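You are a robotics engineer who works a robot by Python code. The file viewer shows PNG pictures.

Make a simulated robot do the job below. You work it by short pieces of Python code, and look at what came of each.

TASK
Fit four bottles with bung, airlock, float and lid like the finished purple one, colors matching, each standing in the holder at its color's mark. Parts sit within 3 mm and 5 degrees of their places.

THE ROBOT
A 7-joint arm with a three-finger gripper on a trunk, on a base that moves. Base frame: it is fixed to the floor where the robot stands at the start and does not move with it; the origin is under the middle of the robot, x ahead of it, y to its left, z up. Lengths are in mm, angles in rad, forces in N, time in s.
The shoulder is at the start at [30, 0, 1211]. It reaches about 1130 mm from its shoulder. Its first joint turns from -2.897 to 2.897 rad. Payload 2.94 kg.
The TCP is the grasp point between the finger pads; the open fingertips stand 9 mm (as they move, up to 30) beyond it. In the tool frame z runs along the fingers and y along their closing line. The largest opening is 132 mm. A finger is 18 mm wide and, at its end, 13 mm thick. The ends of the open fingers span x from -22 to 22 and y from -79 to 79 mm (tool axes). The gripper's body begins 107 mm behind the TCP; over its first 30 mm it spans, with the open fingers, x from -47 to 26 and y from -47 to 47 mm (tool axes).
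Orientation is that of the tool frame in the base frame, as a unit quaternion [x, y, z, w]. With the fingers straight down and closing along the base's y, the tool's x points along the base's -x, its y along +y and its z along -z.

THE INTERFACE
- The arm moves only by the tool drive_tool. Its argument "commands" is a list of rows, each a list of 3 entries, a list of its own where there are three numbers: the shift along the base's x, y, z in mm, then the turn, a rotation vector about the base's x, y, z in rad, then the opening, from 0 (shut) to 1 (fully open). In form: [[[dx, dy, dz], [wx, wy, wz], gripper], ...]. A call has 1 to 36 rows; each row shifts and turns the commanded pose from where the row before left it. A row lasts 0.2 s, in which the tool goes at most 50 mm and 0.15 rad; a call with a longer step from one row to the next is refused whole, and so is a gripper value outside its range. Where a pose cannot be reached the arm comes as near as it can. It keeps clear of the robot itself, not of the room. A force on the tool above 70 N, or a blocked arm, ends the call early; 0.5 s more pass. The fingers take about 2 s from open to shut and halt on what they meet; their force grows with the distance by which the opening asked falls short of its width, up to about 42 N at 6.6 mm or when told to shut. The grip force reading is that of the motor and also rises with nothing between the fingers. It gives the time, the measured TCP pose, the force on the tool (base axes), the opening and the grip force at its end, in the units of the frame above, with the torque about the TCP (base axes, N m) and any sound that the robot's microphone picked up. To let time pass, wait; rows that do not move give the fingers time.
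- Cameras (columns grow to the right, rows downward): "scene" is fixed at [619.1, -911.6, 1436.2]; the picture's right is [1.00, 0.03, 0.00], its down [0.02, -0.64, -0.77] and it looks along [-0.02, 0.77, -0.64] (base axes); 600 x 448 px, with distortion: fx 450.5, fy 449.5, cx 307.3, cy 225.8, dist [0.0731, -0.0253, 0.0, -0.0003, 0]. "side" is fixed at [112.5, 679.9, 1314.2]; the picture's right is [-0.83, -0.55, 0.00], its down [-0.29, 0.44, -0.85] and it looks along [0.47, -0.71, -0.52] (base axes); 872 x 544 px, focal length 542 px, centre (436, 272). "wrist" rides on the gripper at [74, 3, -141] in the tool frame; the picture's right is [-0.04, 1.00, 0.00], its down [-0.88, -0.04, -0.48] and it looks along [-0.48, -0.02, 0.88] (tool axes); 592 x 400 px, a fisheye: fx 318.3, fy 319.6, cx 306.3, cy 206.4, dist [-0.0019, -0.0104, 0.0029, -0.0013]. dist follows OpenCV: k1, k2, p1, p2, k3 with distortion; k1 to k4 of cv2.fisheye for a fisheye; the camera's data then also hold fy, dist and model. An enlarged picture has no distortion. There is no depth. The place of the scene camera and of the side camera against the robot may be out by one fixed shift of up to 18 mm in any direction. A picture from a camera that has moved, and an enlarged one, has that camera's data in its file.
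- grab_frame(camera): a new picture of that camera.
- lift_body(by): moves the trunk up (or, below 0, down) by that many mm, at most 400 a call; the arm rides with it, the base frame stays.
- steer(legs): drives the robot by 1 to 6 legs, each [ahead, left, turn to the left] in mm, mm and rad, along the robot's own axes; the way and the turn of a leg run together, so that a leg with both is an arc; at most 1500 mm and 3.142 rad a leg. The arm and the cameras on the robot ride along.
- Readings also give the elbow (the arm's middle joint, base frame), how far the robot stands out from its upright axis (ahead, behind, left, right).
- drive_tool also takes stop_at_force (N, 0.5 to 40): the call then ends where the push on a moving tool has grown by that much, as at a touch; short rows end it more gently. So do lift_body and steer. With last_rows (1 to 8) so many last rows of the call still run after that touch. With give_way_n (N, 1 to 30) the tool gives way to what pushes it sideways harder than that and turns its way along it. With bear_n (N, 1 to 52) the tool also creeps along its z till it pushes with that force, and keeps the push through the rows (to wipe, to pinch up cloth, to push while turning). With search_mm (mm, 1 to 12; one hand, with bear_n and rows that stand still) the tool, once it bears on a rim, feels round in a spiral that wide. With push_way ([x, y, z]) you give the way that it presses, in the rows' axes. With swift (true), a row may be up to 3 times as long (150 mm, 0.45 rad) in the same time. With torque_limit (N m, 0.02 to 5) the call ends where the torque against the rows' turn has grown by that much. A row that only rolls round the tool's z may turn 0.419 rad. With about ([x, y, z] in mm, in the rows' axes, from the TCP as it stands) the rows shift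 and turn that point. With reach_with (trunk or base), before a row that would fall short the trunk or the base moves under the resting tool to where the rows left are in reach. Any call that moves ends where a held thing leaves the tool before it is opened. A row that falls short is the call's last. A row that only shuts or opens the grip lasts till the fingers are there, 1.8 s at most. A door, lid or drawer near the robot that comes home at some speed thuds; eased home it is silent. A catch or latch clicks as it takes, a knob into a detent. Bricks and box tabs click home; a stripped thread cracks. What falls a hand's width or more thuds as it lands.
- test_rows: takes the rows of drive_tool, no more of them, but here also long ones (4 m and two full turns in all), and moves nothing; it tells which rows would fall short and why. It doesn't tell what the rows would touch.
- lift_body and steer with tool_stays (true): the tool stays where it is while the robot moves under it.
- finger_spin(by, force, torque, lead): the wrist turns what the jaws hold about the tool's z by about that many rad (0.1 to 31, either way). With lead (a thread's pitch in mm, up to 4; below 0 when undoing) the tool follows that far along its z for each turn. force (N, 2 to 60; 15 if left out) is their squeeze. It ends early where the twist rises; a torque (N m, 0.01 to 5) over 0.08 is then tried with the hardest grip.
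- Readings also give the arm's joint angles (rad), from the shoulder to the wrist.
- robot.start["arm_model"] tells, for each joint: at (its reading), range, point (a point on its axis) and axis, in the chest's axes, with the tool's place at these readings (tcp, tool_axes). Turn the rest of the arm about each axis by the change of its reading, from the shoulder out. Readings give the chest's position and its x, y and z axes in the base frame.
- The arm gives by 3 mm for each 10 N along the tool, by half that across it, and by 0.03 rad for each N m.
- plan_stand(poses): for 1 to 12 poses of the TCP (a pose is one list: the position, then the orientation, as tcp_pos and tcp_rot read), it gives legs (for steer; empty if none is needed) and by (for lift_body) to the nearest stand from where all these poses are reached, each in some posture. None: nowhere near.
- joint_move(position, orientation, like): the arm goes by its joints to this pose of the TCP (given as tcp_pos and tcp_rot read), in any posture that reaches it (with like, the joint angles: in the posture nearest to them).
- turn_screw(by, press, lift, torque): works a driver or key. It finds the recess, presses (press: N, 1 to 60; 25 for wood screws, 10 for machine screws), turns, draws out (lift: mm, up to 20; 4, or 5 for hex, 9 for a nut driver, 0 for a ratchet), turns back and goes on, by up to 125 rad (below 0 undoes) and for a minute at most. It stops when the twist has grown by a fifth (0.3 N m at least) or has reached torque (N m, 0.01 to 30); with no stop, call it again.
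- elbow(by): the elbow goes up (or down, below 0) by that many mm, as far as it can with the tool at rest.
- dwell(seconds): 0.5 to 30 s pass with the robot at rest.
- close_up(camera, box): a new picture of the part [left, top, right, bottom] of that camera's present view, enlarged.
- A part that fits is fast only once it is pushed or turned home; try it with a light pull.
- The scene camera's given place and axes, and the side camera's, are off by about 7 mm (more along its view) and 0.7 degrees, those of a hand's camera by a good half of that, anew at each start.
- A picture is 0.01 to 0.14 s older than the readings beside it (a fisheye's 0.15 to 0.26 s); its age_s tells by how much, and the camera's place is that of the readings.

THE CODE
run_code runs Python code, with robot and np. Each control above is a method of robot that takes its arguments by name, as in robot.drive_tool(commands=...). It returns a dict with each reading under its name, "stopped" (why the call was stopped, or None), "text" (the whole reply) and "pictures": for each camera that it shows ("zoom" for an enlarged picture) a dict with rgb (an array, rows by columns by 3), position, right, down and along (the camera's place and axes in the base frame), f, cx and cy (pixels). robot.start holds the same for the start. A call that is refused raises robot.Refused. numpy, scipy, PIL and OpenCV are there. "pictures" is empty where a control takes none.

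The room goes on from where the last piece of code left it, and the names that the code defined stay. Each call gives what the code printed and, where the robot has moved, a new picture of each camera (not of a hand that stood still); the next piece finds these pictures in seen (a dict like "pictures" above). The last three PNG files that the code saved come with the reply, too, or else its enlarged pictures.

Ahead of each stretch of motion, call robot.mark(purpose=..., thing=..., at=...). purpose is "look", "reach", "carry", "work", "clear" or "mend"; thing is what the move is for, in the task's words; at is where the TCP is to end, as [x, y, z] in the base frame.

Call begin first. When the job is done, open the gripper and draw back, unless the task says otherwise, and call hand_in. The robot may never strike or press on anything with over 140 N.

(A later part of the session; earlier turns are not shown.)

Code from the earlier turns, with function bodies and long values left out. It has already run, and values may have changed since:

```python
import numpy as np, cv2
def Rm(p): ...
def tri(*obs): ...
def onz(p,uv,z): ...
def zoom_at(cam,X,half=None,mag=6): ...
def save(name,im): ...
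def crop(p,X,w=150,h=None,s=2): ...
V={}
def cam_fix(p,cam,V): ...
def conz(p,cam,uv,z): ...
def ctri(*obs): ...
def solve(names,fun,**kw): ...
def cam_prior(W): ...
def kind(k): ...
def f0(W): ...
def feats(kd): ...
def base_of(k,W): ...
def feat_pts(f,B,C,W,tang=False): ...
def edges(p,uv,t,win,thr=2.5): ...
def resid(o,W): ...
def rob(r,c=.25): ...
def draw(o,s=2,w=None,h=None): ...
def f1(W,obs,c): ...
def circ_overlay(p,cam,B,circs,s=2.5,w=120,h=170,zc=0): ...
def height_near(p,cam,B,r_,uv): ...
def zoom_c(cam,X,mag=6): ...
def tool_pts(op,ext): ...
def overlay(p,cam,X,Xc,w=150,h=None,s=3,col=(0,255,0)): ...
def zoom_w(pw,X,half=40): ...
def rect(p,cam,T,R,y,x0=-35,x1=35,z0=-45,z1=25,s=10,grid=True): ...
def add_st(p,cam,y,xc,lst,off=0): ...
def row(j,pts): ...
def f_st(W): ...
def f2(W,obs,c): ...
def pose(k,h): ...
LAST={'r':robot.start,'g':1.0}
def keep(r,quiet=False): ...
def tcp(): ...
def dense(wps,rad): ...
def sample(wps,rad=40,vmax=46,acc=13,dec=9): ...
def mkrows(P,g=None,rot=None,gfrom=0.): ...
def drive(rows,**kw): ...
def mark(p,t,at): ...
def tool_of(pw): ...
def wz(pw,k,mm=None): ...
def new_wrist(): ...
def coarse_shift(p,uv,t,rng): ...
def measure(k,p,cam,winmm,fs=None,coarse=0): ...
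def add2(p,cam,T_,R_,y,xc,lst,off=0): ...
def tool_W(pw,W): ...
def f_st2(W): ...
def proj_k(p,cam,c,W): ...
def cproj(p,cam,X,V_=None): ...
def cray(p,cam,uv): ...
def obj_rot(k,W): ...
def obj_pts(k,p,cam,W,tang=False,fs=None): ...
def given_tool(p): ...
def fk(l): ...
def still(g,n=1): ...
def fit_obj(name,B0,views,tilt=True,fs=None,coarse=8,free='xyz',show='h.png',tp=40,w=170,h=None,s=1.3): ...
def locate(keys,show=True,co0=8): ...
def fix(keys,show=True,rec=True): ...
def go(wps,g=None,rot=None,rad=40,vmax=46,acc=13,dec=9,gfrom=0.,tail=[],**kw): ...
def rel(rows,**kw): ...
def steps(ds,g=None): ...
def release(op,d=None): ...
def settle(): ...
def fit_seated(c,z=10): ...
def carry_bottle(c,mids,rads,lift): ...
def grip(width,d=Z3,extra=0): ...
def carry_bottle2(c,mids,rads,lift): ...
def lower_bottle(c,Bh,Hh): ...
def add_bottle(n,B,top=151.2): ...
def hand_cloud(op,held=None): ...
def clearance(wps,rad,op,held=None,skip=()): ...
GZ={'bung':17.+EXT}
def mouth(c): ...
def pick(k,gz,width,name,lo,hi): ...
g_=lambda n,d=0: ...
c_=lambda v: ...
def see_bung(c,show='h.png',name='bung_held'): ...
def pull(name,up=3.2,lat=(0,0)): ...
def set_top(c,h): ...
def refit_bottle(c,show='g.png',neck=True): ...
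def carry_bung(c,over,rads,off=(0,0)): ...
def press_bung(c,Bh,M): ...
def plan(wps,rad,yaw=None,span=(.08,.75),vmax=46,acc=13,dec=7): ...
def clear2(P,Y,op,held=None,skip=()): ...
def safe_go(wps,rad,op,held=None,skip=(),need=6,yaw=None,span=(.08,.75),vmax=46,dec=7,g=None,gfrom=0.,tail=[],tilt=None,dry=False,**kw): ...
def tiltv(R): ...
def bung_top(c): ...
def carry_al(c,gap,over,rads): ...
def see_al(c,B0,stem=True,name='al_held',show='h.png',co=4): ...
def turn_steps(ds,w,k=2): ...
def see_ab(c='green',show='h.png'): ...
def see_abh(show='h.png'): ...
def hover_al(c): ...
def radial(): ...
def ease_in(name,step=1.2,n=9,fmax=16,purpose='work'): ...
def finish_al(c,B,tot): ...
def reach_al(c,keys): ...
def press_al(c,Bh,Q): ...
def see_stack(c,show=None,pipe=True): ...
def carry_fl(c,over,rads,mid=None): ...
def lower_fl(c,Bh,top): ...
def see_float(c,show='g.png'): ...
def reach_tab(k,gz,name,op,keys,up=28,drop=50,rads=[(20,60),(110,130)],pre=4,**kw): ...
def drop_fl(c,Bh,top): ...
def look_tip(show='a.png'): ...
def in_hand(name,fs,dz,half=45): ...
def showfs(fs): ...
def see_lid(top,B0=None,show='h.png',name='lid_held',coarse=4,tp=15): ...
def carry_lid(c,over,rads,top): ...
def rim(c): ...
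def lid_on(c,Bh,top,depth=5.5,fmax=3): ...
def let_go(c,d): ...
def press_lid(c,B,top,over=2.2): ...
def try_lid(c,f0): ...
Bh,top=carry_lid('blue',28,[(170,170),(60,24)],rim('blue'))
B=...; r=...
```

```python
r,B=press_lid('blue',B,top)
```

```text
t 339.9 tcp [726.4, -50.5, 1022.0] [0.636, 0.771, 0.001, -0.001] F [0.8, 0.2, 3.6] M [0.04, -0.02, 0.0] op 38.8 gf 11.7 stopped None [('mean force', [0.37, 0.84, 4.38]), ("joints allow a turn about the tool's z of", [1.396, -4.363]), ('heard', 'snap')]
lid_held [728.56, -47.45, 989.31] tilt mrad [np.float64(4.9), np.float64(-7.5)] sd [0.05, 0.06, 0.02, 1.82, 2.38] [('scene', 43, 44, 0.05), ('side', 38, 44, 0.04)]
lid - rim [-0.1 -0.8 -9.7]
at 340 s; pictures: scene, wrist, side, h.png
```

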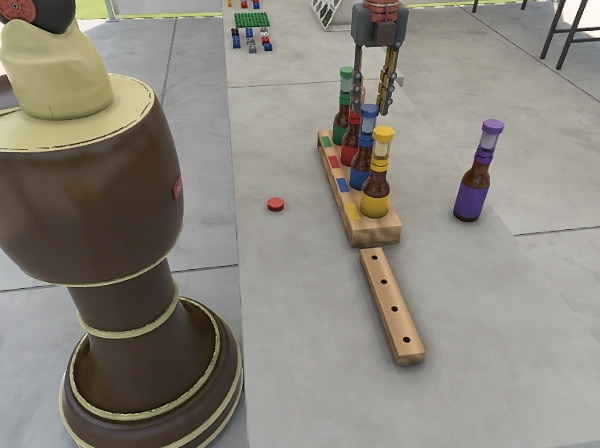

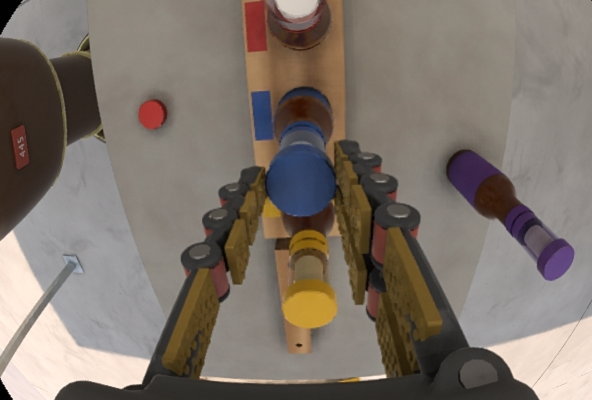

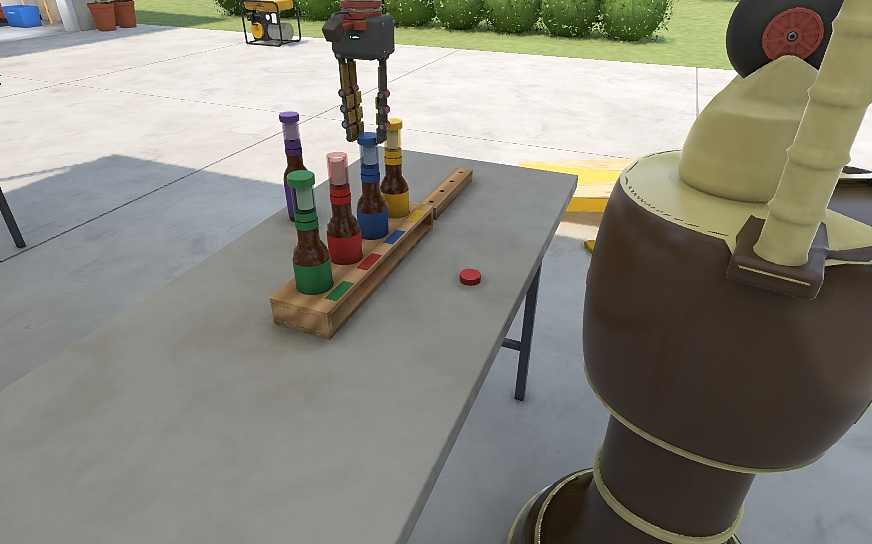

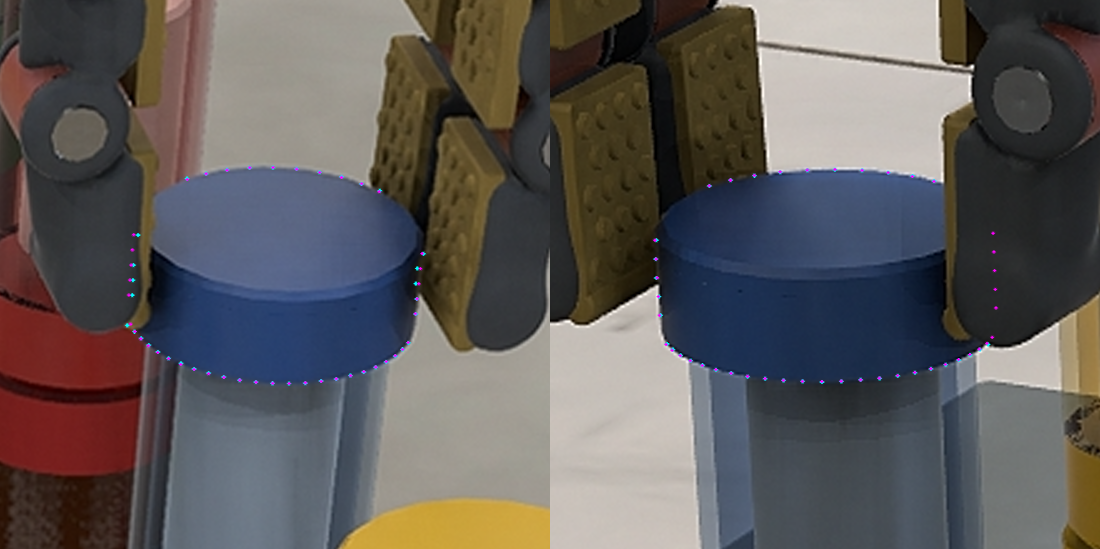

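```python
def try_lid(c,f0,lat=(0,0),extra=1.7):
    up=f0/2.3+extra
    f=pull(c+' lid',up,lat=radial()*0.6+np.array(lat)); print('pull',f,LAST['r'].get('heard'))
    t2=see_stack(c,show='g.png',pipe=False); B=see_lid(t2,B0=t2-[0,0,9.8],show=None); d=see_float(c,show='h.png')
    return f,t2,B,d
f,t2,B,d=try_lid('blue',4.38,lat=(0,0.7)); print(t2-top)
```

```text
t 340.8 tcp [726.9, -51.8, 1022.5] [0.636, 0.771, 0.0, 0.0] F [-1.5, 0.1, -3.3] M [0.02, 0.0, 0.0] op 38.8 gf 11.4 stopped None [('mean force', [0.04, 0.01, -2.19]), ("joints allow a turn about the tool's z of", [1.396, -4.363])]
pull -2.19 None
al_sblue [728.1, -46.61, 934.38] tilt mrad [np.float64(0.6), np.float64(-2.9)] sd [0.03, 0.05, 0.03, 2.07, 1.31] [('scene', 63, 70, 0.11), ('side', 70, 70, 0.04)]
lid_held [728.15, -46.78, 989.32] tilt mrad [np.float64(3.5), np.float64(-6.2)] sd [0.05, 0.06, 0.02, 1.79, 2.31] [('scene', 43, 44, 0.04), ('side', 38, 44, 0.02)]
lid - rim [ 0.2 -0.1 -9.8]
fl_sblue [727.65, -47.8, 951.83] tilt mrad [np.float64(5.0), np.float64(-7.0)] sd [0.06, 0.11, 0.04, 6.17, 3.34] [('scene', 38, 38, 0.05), ('side', 38, 38, 0.05)]
float - its place [-0.4 -1.2  0.1]
[-0.7 -0.   0.1]
at 341 s; pictures: scene, wrist, side, g.png, h.png
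```

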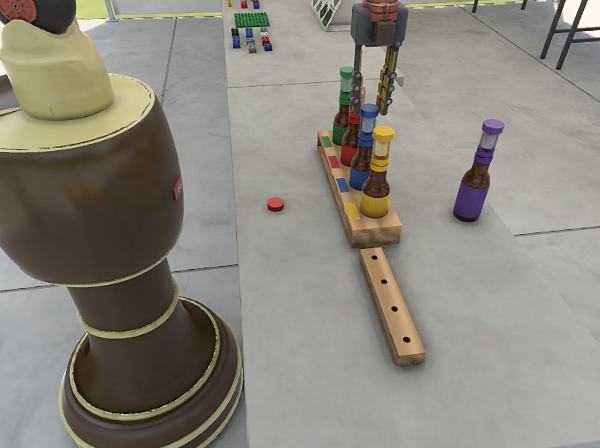

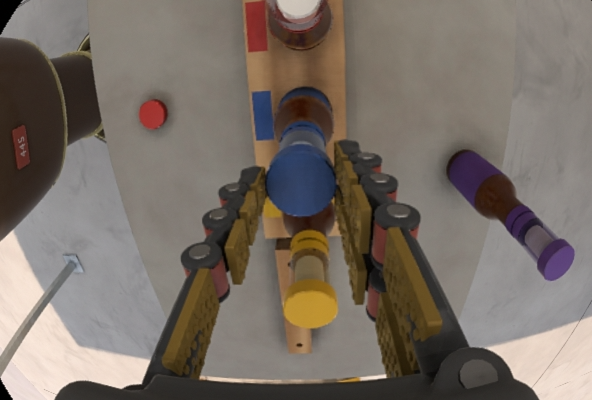

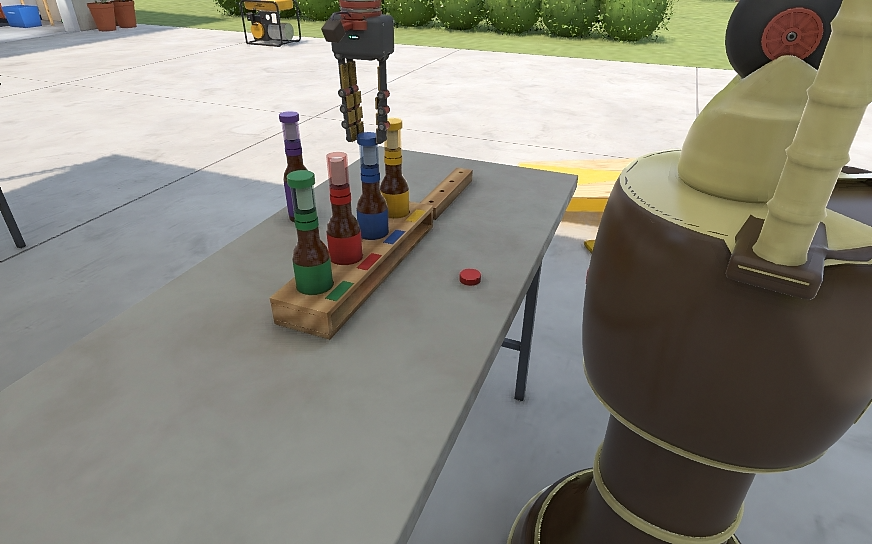

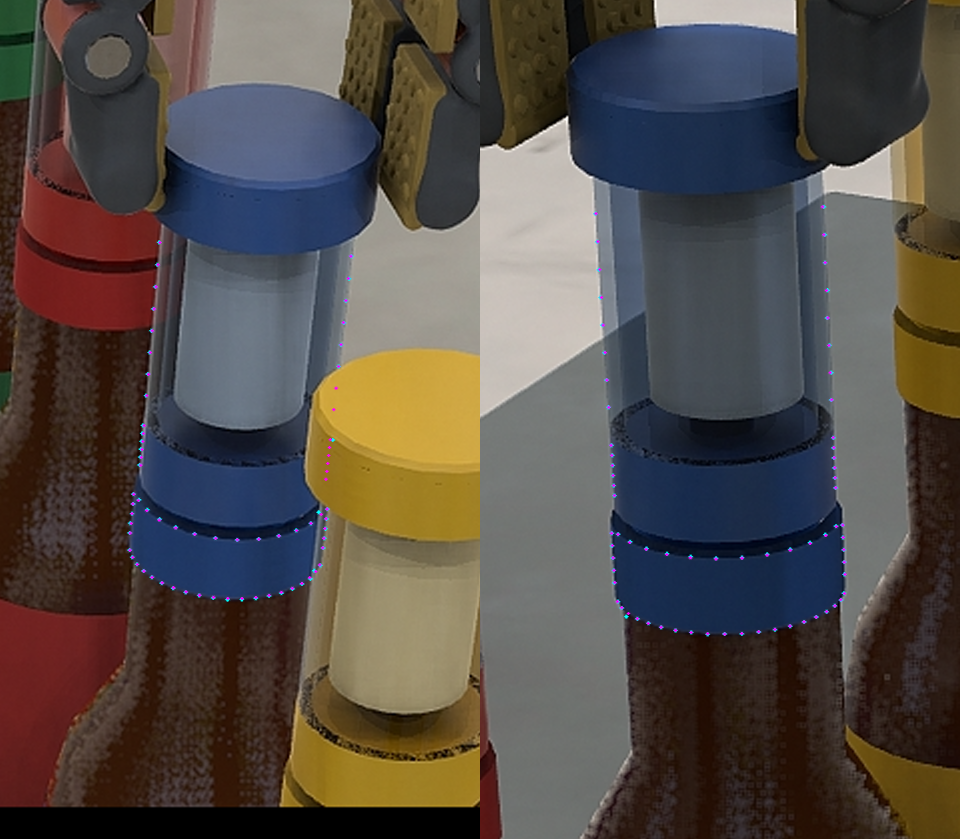

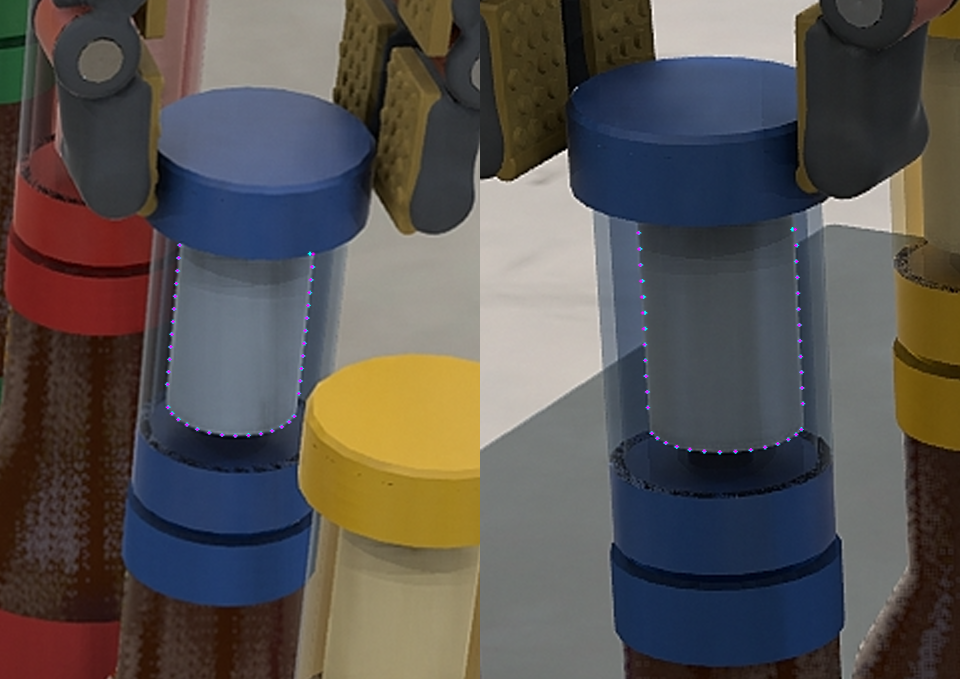

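```python
let_go('blue',np.array([0.3,0,-1.1]))
print(LAST['T'])
reach_tab('lid_red',GZ['lid'],'red lid',60,['lid_red'],need=2,up=38,drop=20,rads=[(18,45),(100,130)],pre=5)
```

```text
t 341.9 tcp [727.4, -51.7, 1023.0] [0.636, 0.771, 0.0, 0.0] F [0.1, -0.4, 0.3] M [0.01, 0.0, -0.04] op 60.1 gf 0.1 stopped None [("joints allow a turn about the tool's z of", [1.396, -4.363])]
[ 729.2  -45.9 1019.3]
rows 15 clearance [('Bblue', 9.2), ('lid_red', 10.3), ('Byellow', 63.5), ('Bred', 65.5)]
t 345.4 tcp [526.7, -80.1, 798.1] [0.638, 0.77, -0.001, -0.002] F [0.1, -0.1, 0.7] M [-0.02, -0.01, -0.04] op 60.1 gf 0.0 stopped None [("joints allow a turn about the tool's z of", [4.363, -4.363])]
hand [525.67, -76.95, 793.07] tilt [4.6 2.  0.9] | true-read [-1.13, 3.05, -5.23] sd [0.64, 0.58, 0.38] [('lid_red', 45, 0.1)]
   true - expected [-0.88, -1.72, -0.64]
[0.9 1.7 0.6]
at 346 s; pictures: scene, wrist, side, w.png
```

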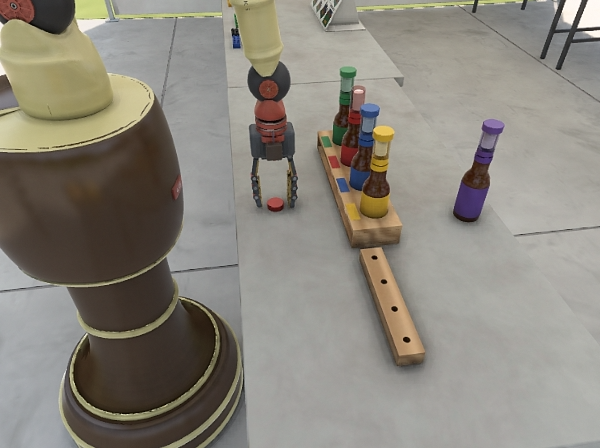

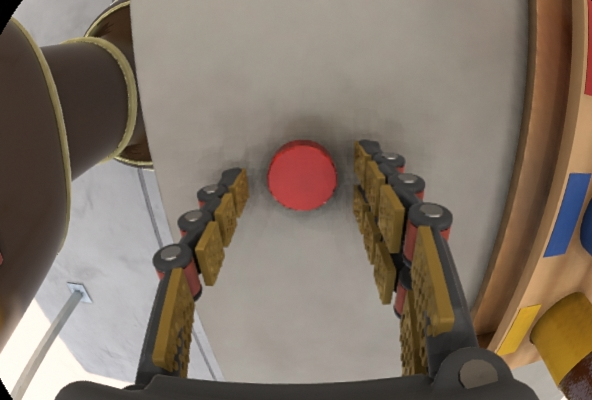

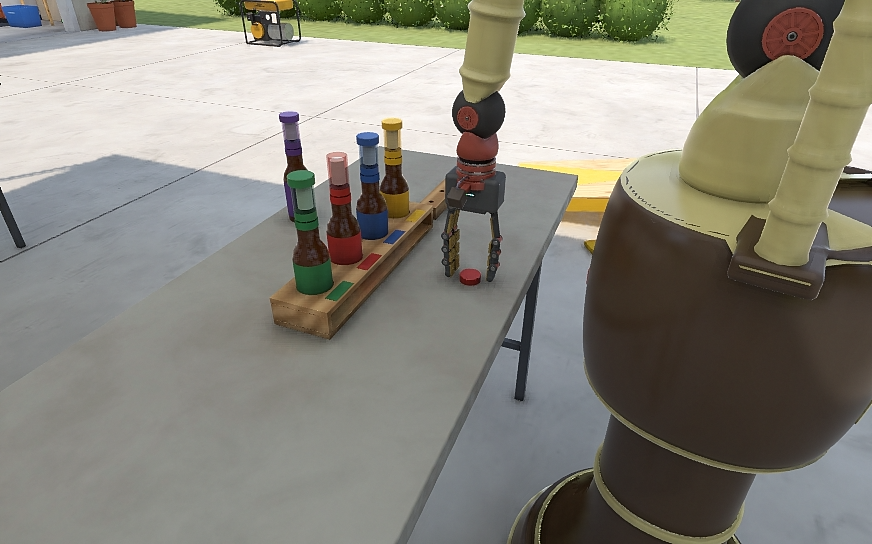

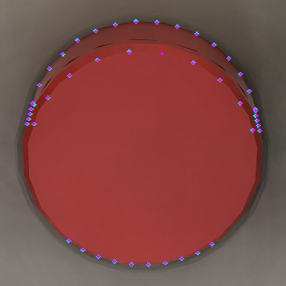

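```python
r=pick('lid_red',GZ['lid'],36.8,'red lid',36,41)
Bh,top=carry_lid('red',28,[(160,150),(55,24)],rim('red'))
d=see_float('red',show=None)
```

```text
t 347.8 tcp [526.6, -76.3, 795.5] [0.636, 0.771, 0.003, -0.001] F [0.2, 1.4, 2.0] M [0.01, 0.06, 0.0] op 38.8 gf 11.7 stopped None [('mean force', [0.19, -0.08, 1.18]), ("joints allow a turn about the tool's z of", [4.363, -4.363])]
rows 15 clearance [('Bred', 5.1), ('Bblue', 51.0), ('Bgreen', 60.6), ('holder', 100.6)]
t 351.5 tcp [710.5, 50.6, 1037.3] [0.636, 0.771, 0.003, -0.002] F [-0.1, 0.4, 0.2] M [0.01, -0.01, -0.01] op 38.8 gf 11.3 stopped None [('mean force', [0.0, 0.25, -0.65]), ("joints allow a turn about the tool's z of", [1.222, -4.538])]
al_sred [710.28, 54.23, 934.28] tilt mrad [np.float64(0.0), np.float64(2.1)] sd [0.04, 0.05, 0.03, 2.01, 1.45] [('scene', 61, 70, 0.14), ('side', 70, 70, 0.06)]
lid_held [711.58, 54.61, 1003.1] tilt mrad [np.float64(0.2), np.float64(-5.9)] sd [0.05, 0.06, 0.02, 1.77, 2.24] [('scene', 43, 44, 0.04), ('side', 39, 44, 0.04)]
lid - rim [1.2 0.4 4.1]
fl_sred [711.99, 52.78, 951.71] tilt mrad [np.float64(0.5), np.float64(-2.1)] sd [0.11, 0.14, 0.04, 7.39, 5.48] [('scene', 32, 38, 0.07), ('side', 38, 38, 0.04)]
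float - its place [ 1.7 -1.4  0.1]
at 352 s; pictures: scene, wrist, side, g.png, h.png
```

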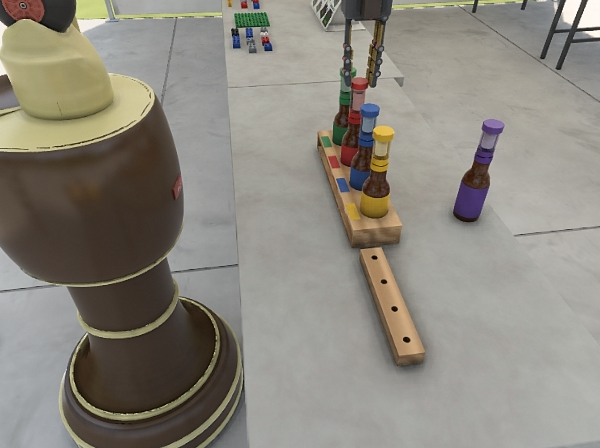

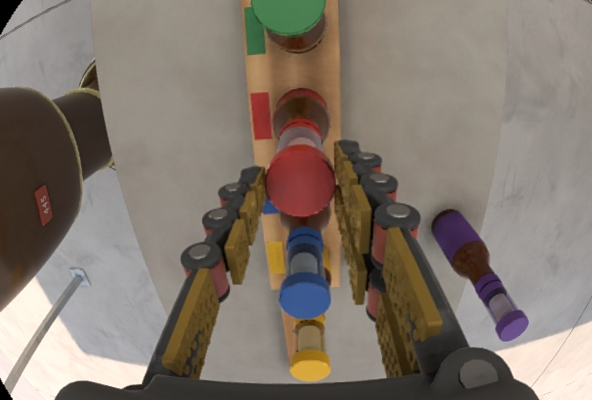

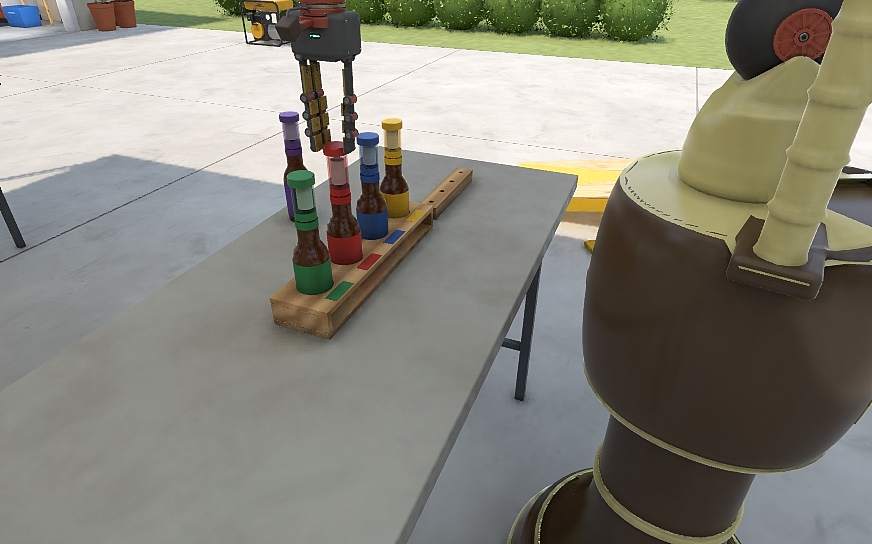

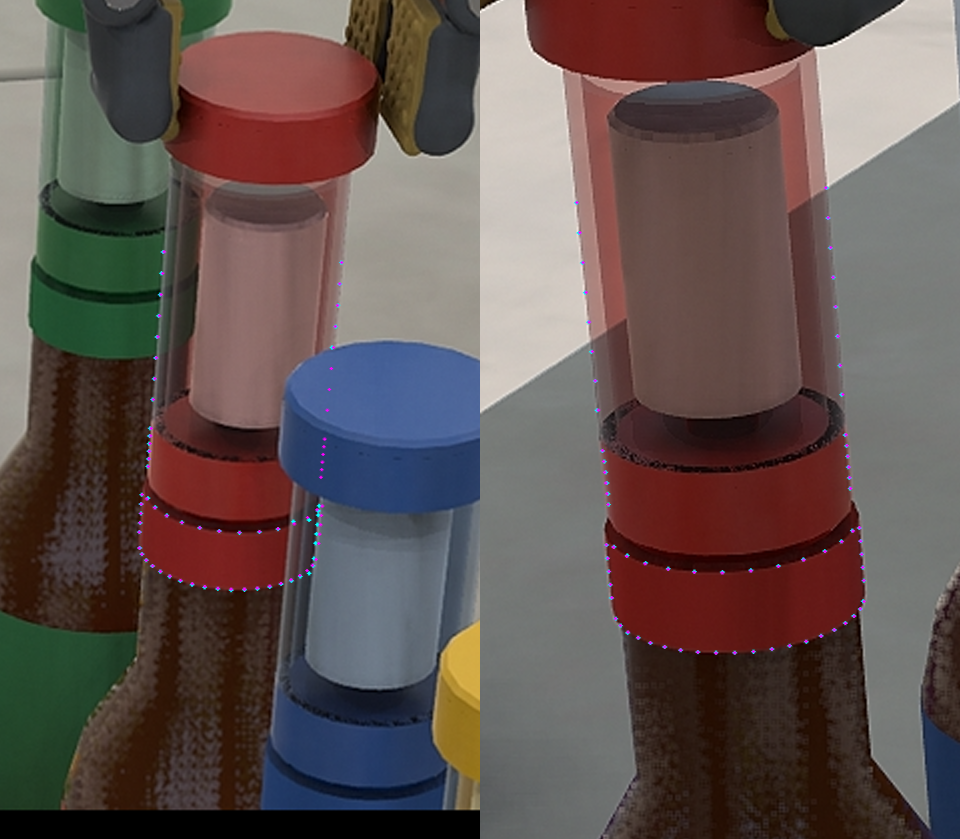

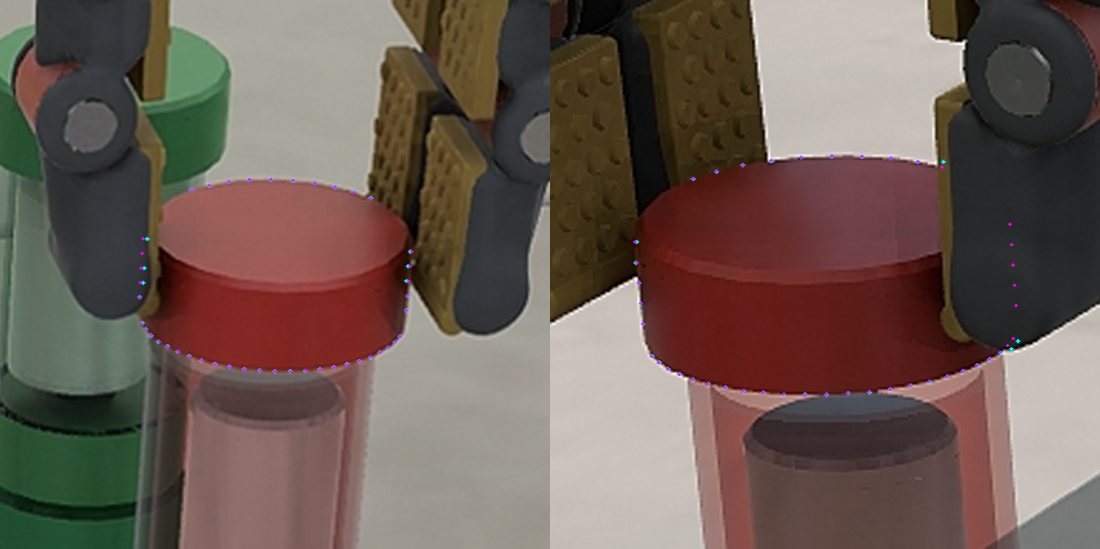

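```python
r,B=lid_on('red',Bh,top)
if not r['stopped'] and (B-top)[2]<-4 and np.linalg.norm((B-top)[:2])<1.1:
    r,B=press_lid('red',B,top)
```

```text
t 353.3 tcp [708.5, 50.5, 1028.5] [0.636, 0.771, 0.003, -0.002] F [0.2, 0.4, 0.3] M [-0.04, -0.04, 0.03] op 38.8 gf 12.1 stopped None [("joints allow a turn about the tool's z of", [1.222, -4.538])]
lid_held [709.69, 54.4, 994.23] tilt mrad [np.float64(1.2), np.float64(-7.5)] sd [0.05, 0.06, 0.02, 1.85, 2.23] [('scene', 43, 44, 0.05), ('side', 38, 44, 0.04)]
lid - rim [-0.7  0.2 -4.8]
t 354.8 tcp [709.5, 50.6, 1022.9] [0.637, 0.771, 0.002, -0.002] F [-1.8, -1.2, 4.2] M [-0.01, 0.13, 0.02] op 38.8 gf 11.6 stopped None [('mean force', [-0.42, -0.91, 4.3]), ("joints allow a turn about the tool's z of", [1.222, -4.538]), ('heard', 'snap')]
lid_held [710.82, 54.66, 989.24] tilt mrad [np.float64(-0.8), np.float64(-4.2)] sd [0.05, 0.06, 0.02, 1.8, 2.21] [('scene', 43, 44, 0.03), ('side', 37, 44, 0.02)]
lid - rim [ 0.4  0.4 -9.8]
at 355 s; pictures: scene, wrist, side, h.png
```

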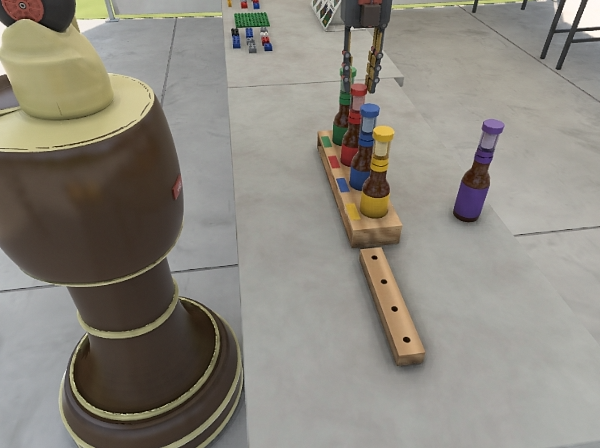

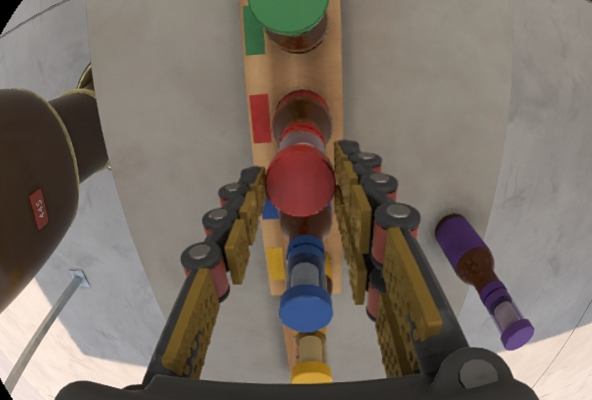

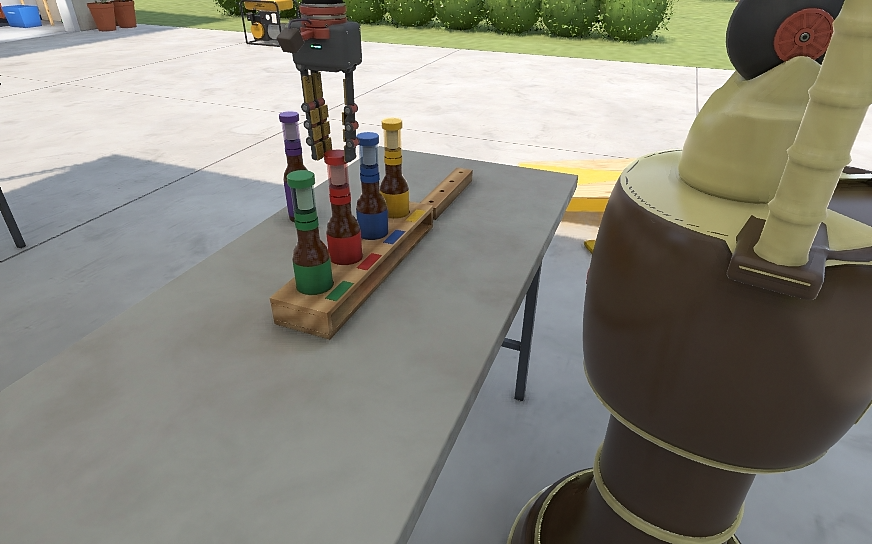

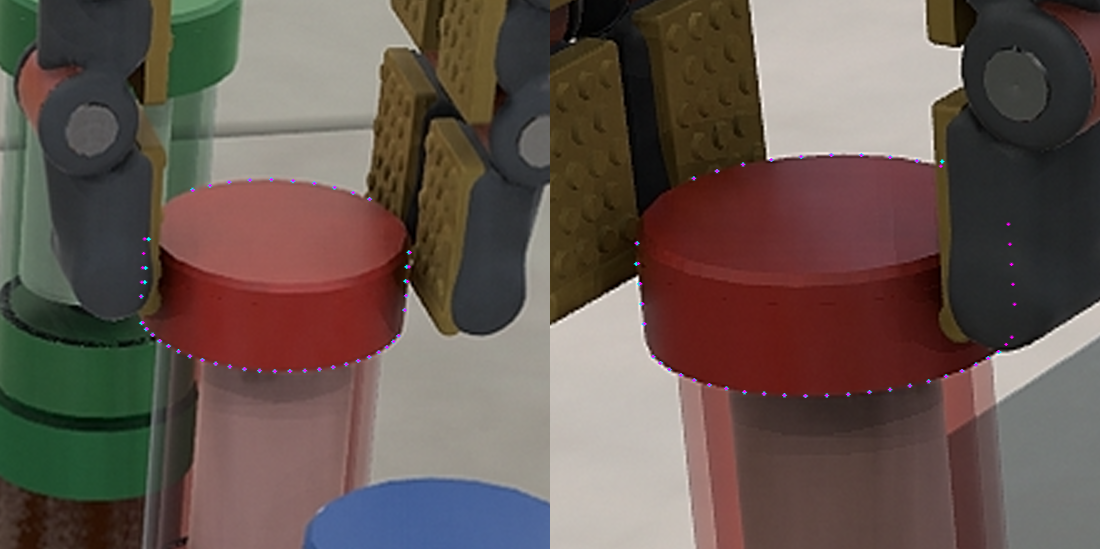

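```python
f,t2,B,d=try_lid('red',4.3,lat=(-0.2,-0.5),extra=1.6); print(t2-top,np.linalg.norm(d))
```

```text
t 355.7 tcp [709.1, 50.1, 1023.2] [0.637, 0.771, 0.003, -0.003] F [-0.6, -0.5, -2.7] M [0.02, 0.01, -0.03] op 38.8 gf 11.7 stopped None [('mean force', [-0.21, -0.26, -2.19]), ("joints allow a turn about the tool's z of", [1.222, -4.538])]
pull -2.19 None
al_sred [710.14, 54.65, 934.39] tilt mrad [np.float64(-0.5), np.float64(0.9)] sd [0.04, 0.05, 0.03, 2.01, 1.42] [('scene', 60, 70, 0.15), ('side', 70, 70, 0.04)]
lid_held [710.19, 54.54, 989.31] tilt mrad [np.float64(0.0), np.float64(-4.1)] sd [0.05, 0.06, 0.02, 1.82, 2.34] [('scene', 43, 44, 0.04), ('side', 37, 44, 0.04)]
lid - rim [ 0.  -0.1 -9.8]
fl_sred [711.62, 53.48, 951.78] tilt mrad [np.float64(12.4), np.float64(1.2)] sd [0.1, 0.14, 0.04, 6.82, 4.83] [('scene', 34, 38, 0.05), ('side', 38, 38, 0.06)]
float - its place [ 1.5 -1.2  0.1]
[-0.2  0.5  0.1] 1.888529339519277
at 356 s; pictures: scene, wrist, side, g.png, h.png
```

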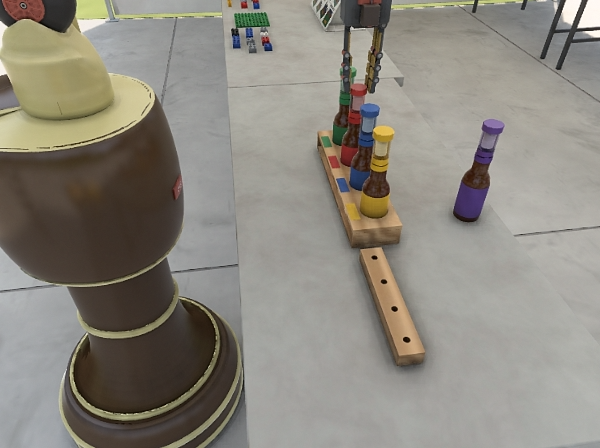

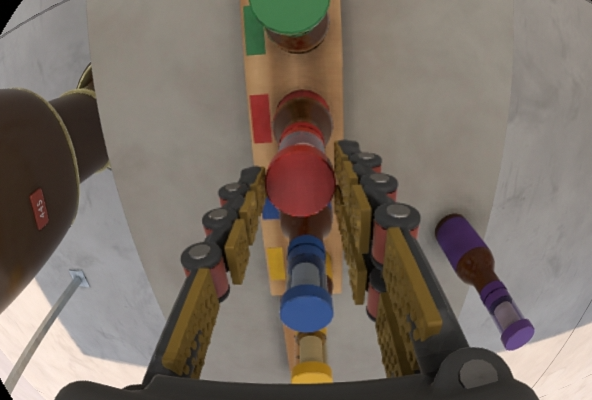

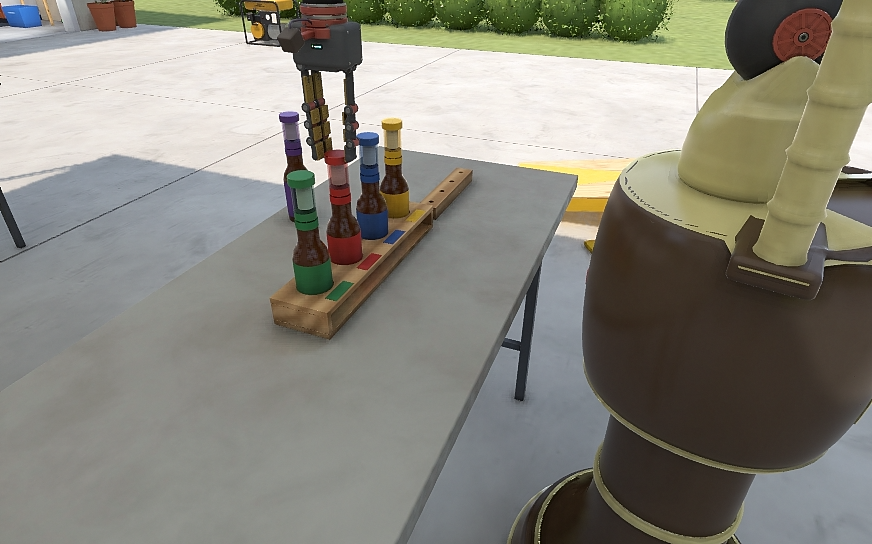

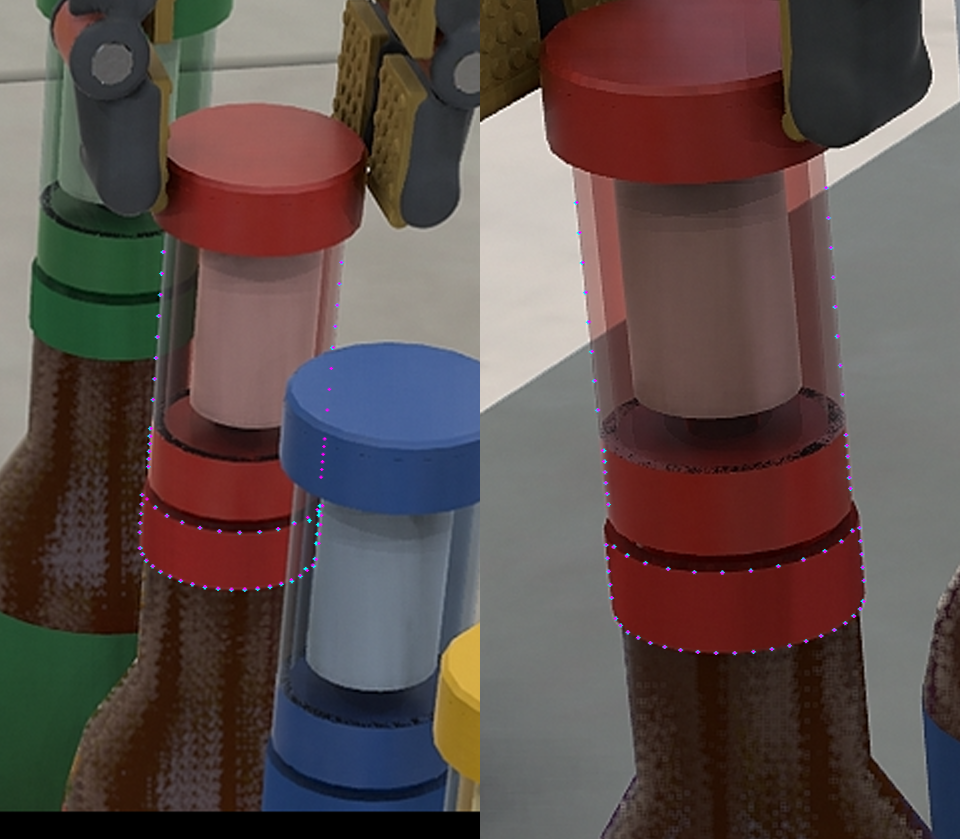

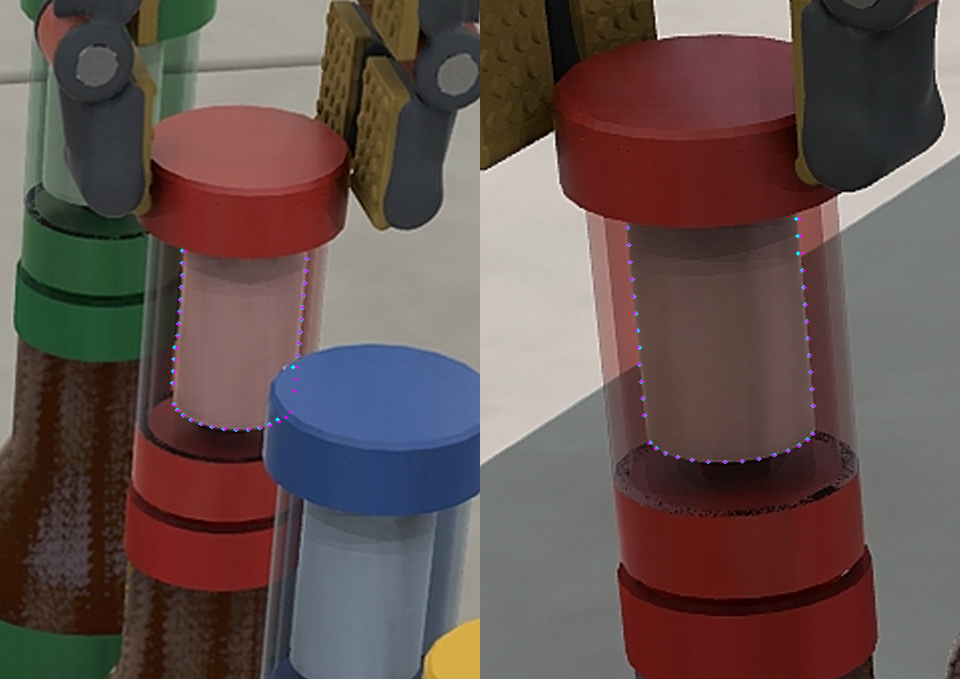

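```python
let_go('red',np.array([0.1,-0.1,-1.1]))
goal=np.array([570,20,1110.]); mark('clear','red lid',goal)
r=safe_go([LAST['T']+[0,0,60],goal],[(25,60)],60,need=4,g=90/132,gfrom=0.45,tail=still(90/132,2))
RES={}
for c in ('green','red','blue','yellow'):
    print('==',c)
    Bb=refit_bottle(c,show=None)
    t=see_stack(c,pipe=False); Bl=see_lid(t,B0=t-[0,0,9.8],show=None,name='lid_s'+c,tp=10); d=see_float(c,show=None)
    RES[c]=(Bb-base_of('h_'+c,V),base_of('al_s'+c,V)-Bb,Bl-t,d)
for c,v in RES.items(): print(c,'bottle-hole',np.round(v[0],1),'airlock-bottle',np.round(v[1],1),'lid-rim',np.round(v[2],1),'float',np.round(v[3],1))
print('sample airlock-bottle',np.round(base_of('al_purple',V)-base_of('purple',V),1))
z1=zoom_c('scene',np.array([760,0,900.]),2.4); z2=zoom_c('side',np.array([720,0,890.]),2.2)
```

```text
t 356.8 tcp [709.6, 50.2, 1023.5] [0.637, 0.771, 0.002, -0.003] F [-0.3, 0.8, 0.6] M [0.02, -0.01, 0.0] op 59.9 gf 0.0 stopped None [("joints allow a turn about the tool's z of", [1.222, -4.538])]
rows 10 clearance [('Bred', 9.8), ('Bblue', 64.3), ('Bgreen', 64.4), ('Byellow', 160.9)]
t 359.3 tcp [569.6, 18.1, 1114.3] [0.637, 0.771, 0.004, 0.0] F [0.0, -0.2, -0.1] M [0.01, 0.03, -0.01] op 90.1 gf 0.2 stopped None [('mean force', [-0.37, 0.37, -0.31]), ("joints allow a turn about the tool's z of", [1.222, -4.538])]
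== green
bot_sgreen [690.55, 153.42, 768.98] tilt mrad [np.float64(0.5), np.float64(-0.5)] sd [0.09, 0.12, 0.04, 1.11, 0.88] [('scene', 45, 48, 0.04), ('side', 48, 48, 0.03)]
from hole [-0.5  0.8 10.1]
al_sgreen [690.61, 153.38, 934.3] tilt mrad [np.float64(-2.9), np.float64(-2.2)] sd [0.03, 0.04, 0.03, 1.99, 1.44] [('scene', 62, 70, 0.09), ('side', 70, 70, 0.08)]
lid_sgreen [690.54, 153.4, 989.2] tilt mrad [np.float64(1.0), np.float64(-1.5)] sd [0.04, 0.05, 0.02, 1.77, 2.15] [('scene', 44, 44, 0.03), ('side', 44, 44, 0.03)]
lid - rim [ 0.1 -0.2 -9.8]
fl_sgreen [688.63, 152.97, 951.7] tilt mrad [np.float64(11.9), np.float64(9.1)] sd [0.08, 0.11, 0.04, 5.77, 4.28] [('scene', 37, 38, 0.07), ('side', 38, 38, 0.06)]
float - its place [-1.9 -0.5  0.1]
== red
bot_sred [711.43, 53.95, 769.21] tilt mrad [np.float64(-3.5), np.float64(-5.0)] sd [0.11, 0.16, 0.06, 1.49, 0.98] [('scene', 42, 48, 0.14), ('side', 48, 48, 0.05)]
from hole [ 1.1  0.3 10.3]
al_sred [710.82, 54.4, 934.34] tilt mrad [np.float64(1.3), np.float64(2.7)] sd [0.04, 0.05, 0.04, 2.1, 1.51] [('scene', 56, 70, 0.17), ('side', 70, 70, 0.06)]
lid_sred [711.1, 54.12, 989.22] tilt mrad [np.float64(1.8), np.float64(-0.0)] sd [0.05, 0.05, 0.02, 1.73, 2.21] [('scene', 44, 44, 0.05), ('side', 44, 44, 0.03)]
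lid - rim [ 0.1 -0.2 -9.8]
fl_sred [712.54, 52.97, 951.7] tilt mrad [np.float64(8.8), np.float64(-2.5)] sd [0.08, 0.12, 0.04, 6.7, 4.76] [('scene', 32, 38, 0.06), ('side', 38, 38, 0.08)]
float - its place [ 1.7 -1.4  0.1]
== blue
bot_sblue [729.09, -46.28, 769.05] tilt mrad [np.float64(0.1), np.float64(-1.4)] sd [0.1, 0.16, 0.05, 1.44, 1.05] [('scene', 37, 48, 0.1), ('side', 48, 48, 0.05)]
from hole [-0.5 -1.1 10.1]
al_sblue [728.91, -46.26, 934.34] tilt mrad [np.float64(0.2), np.float64(-0.4)] sd [0.03, 0.05, 0.03, 2.06, 1.31] [('scene', 63, 70, 0.13), ('side', 70, 70, 0.06)]
lid_sblue [728.97, -46.36, 989.18] tilt mrad [np.float64(1.3), np.float64(0.5)] sd [0.04, 0.05, 0.02, 1.73, 2.22] [('scene', 44, 44, 0.04), ('side', 44, 44, 0.03)]
lid - rim [ 0.1 -0.1 -9.9]
fl_sblue [728.51, -47.42, 951.73] tilt mrad [np.float64(2.0), np.float64(-3.8)] sd [0.06, 0.11, 0.04, 6.29, 3.47] [('scene', 38, 38, 0.05), ('side', 38, 38, 0.03)]
float - its place [-0.4 -1.2  0.1]
== yellow
bot_syellow [748.34, -142.16, 768.96] tilt mrad [np.float64(3.6), np.float64(-0.4)] sd [0.08, 0.17, 0.04, 1.45, 0.85] [('scene', 48, 48, 0.06), ('side', 45, 48, 0.07)]
from hole [-0.6  2.  10.1]
al_syellow [748.33, -142.64, 934.33] tilt mrad [np.float64(-0.8), np.float64(-2.9)] sd [0.02, 0.05, 0.03, 2.09, 1.17] [('scene', 70, 70, 0.07), ('side', 70, 70, 0.07)]
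lid_syellow [748.3, -142.58, 989.19] tilt mrad [np.float64(2.5), np.float64(3.3)] sd [0.04, 0.05, 0.02, 1.75, 2.21] [('scene', 44, 44, 0.04), ('side', 44, 44, 0.03)]
lid - rim [ 0.1  0.  -9.9]
fl_syellow [747.84, -141.27, 951.68] tilt mrad [np.float64(10.2), np.float64(-3.2)] sd [0.06, 0.15, 0.04, 8.12, 3.45] [('scene', 36, 38, 0.03), ('side', 38, 38, 0.17)]
float - its place [-0.4  1.4  0.1]
green bottle-hole [-0.5  0.8 10.1] airlock-bottle [  0.1  -0.  165.3] lid-rim [ 0.1 -0.2 -9.8] float [-1.9 -0.5  0.1]
red bottle-hole [ 1.1  0.3 10.3] airlock-bottle [ -0.6   0.4 165.1] lid-rim [ 0.1 -0.2 -9.8] float [ 1.7 -1.4  0.1]
blue bottle-hole [-0.5 -1.1 10.1] airlock-bottle [ -0.2   0.  165.3] lid-rim [ 0.1 -0.1 -9.9] float [-0.4 -1.2  0.1]
yellow bottle-hole [-0.6  2.  10.1] airlock-bottle [ -0.   -0.5 165.4] lid-rim [ 0.2  0.  -9.9] float [-0.4  1.4  0. ]
sample airlock-bottle [ -0.   -0.  165.3]
at 359 s; pictures: scene, wrist, side, 882_zoom.png, 883_zoom.png, 884_zoom.png
```

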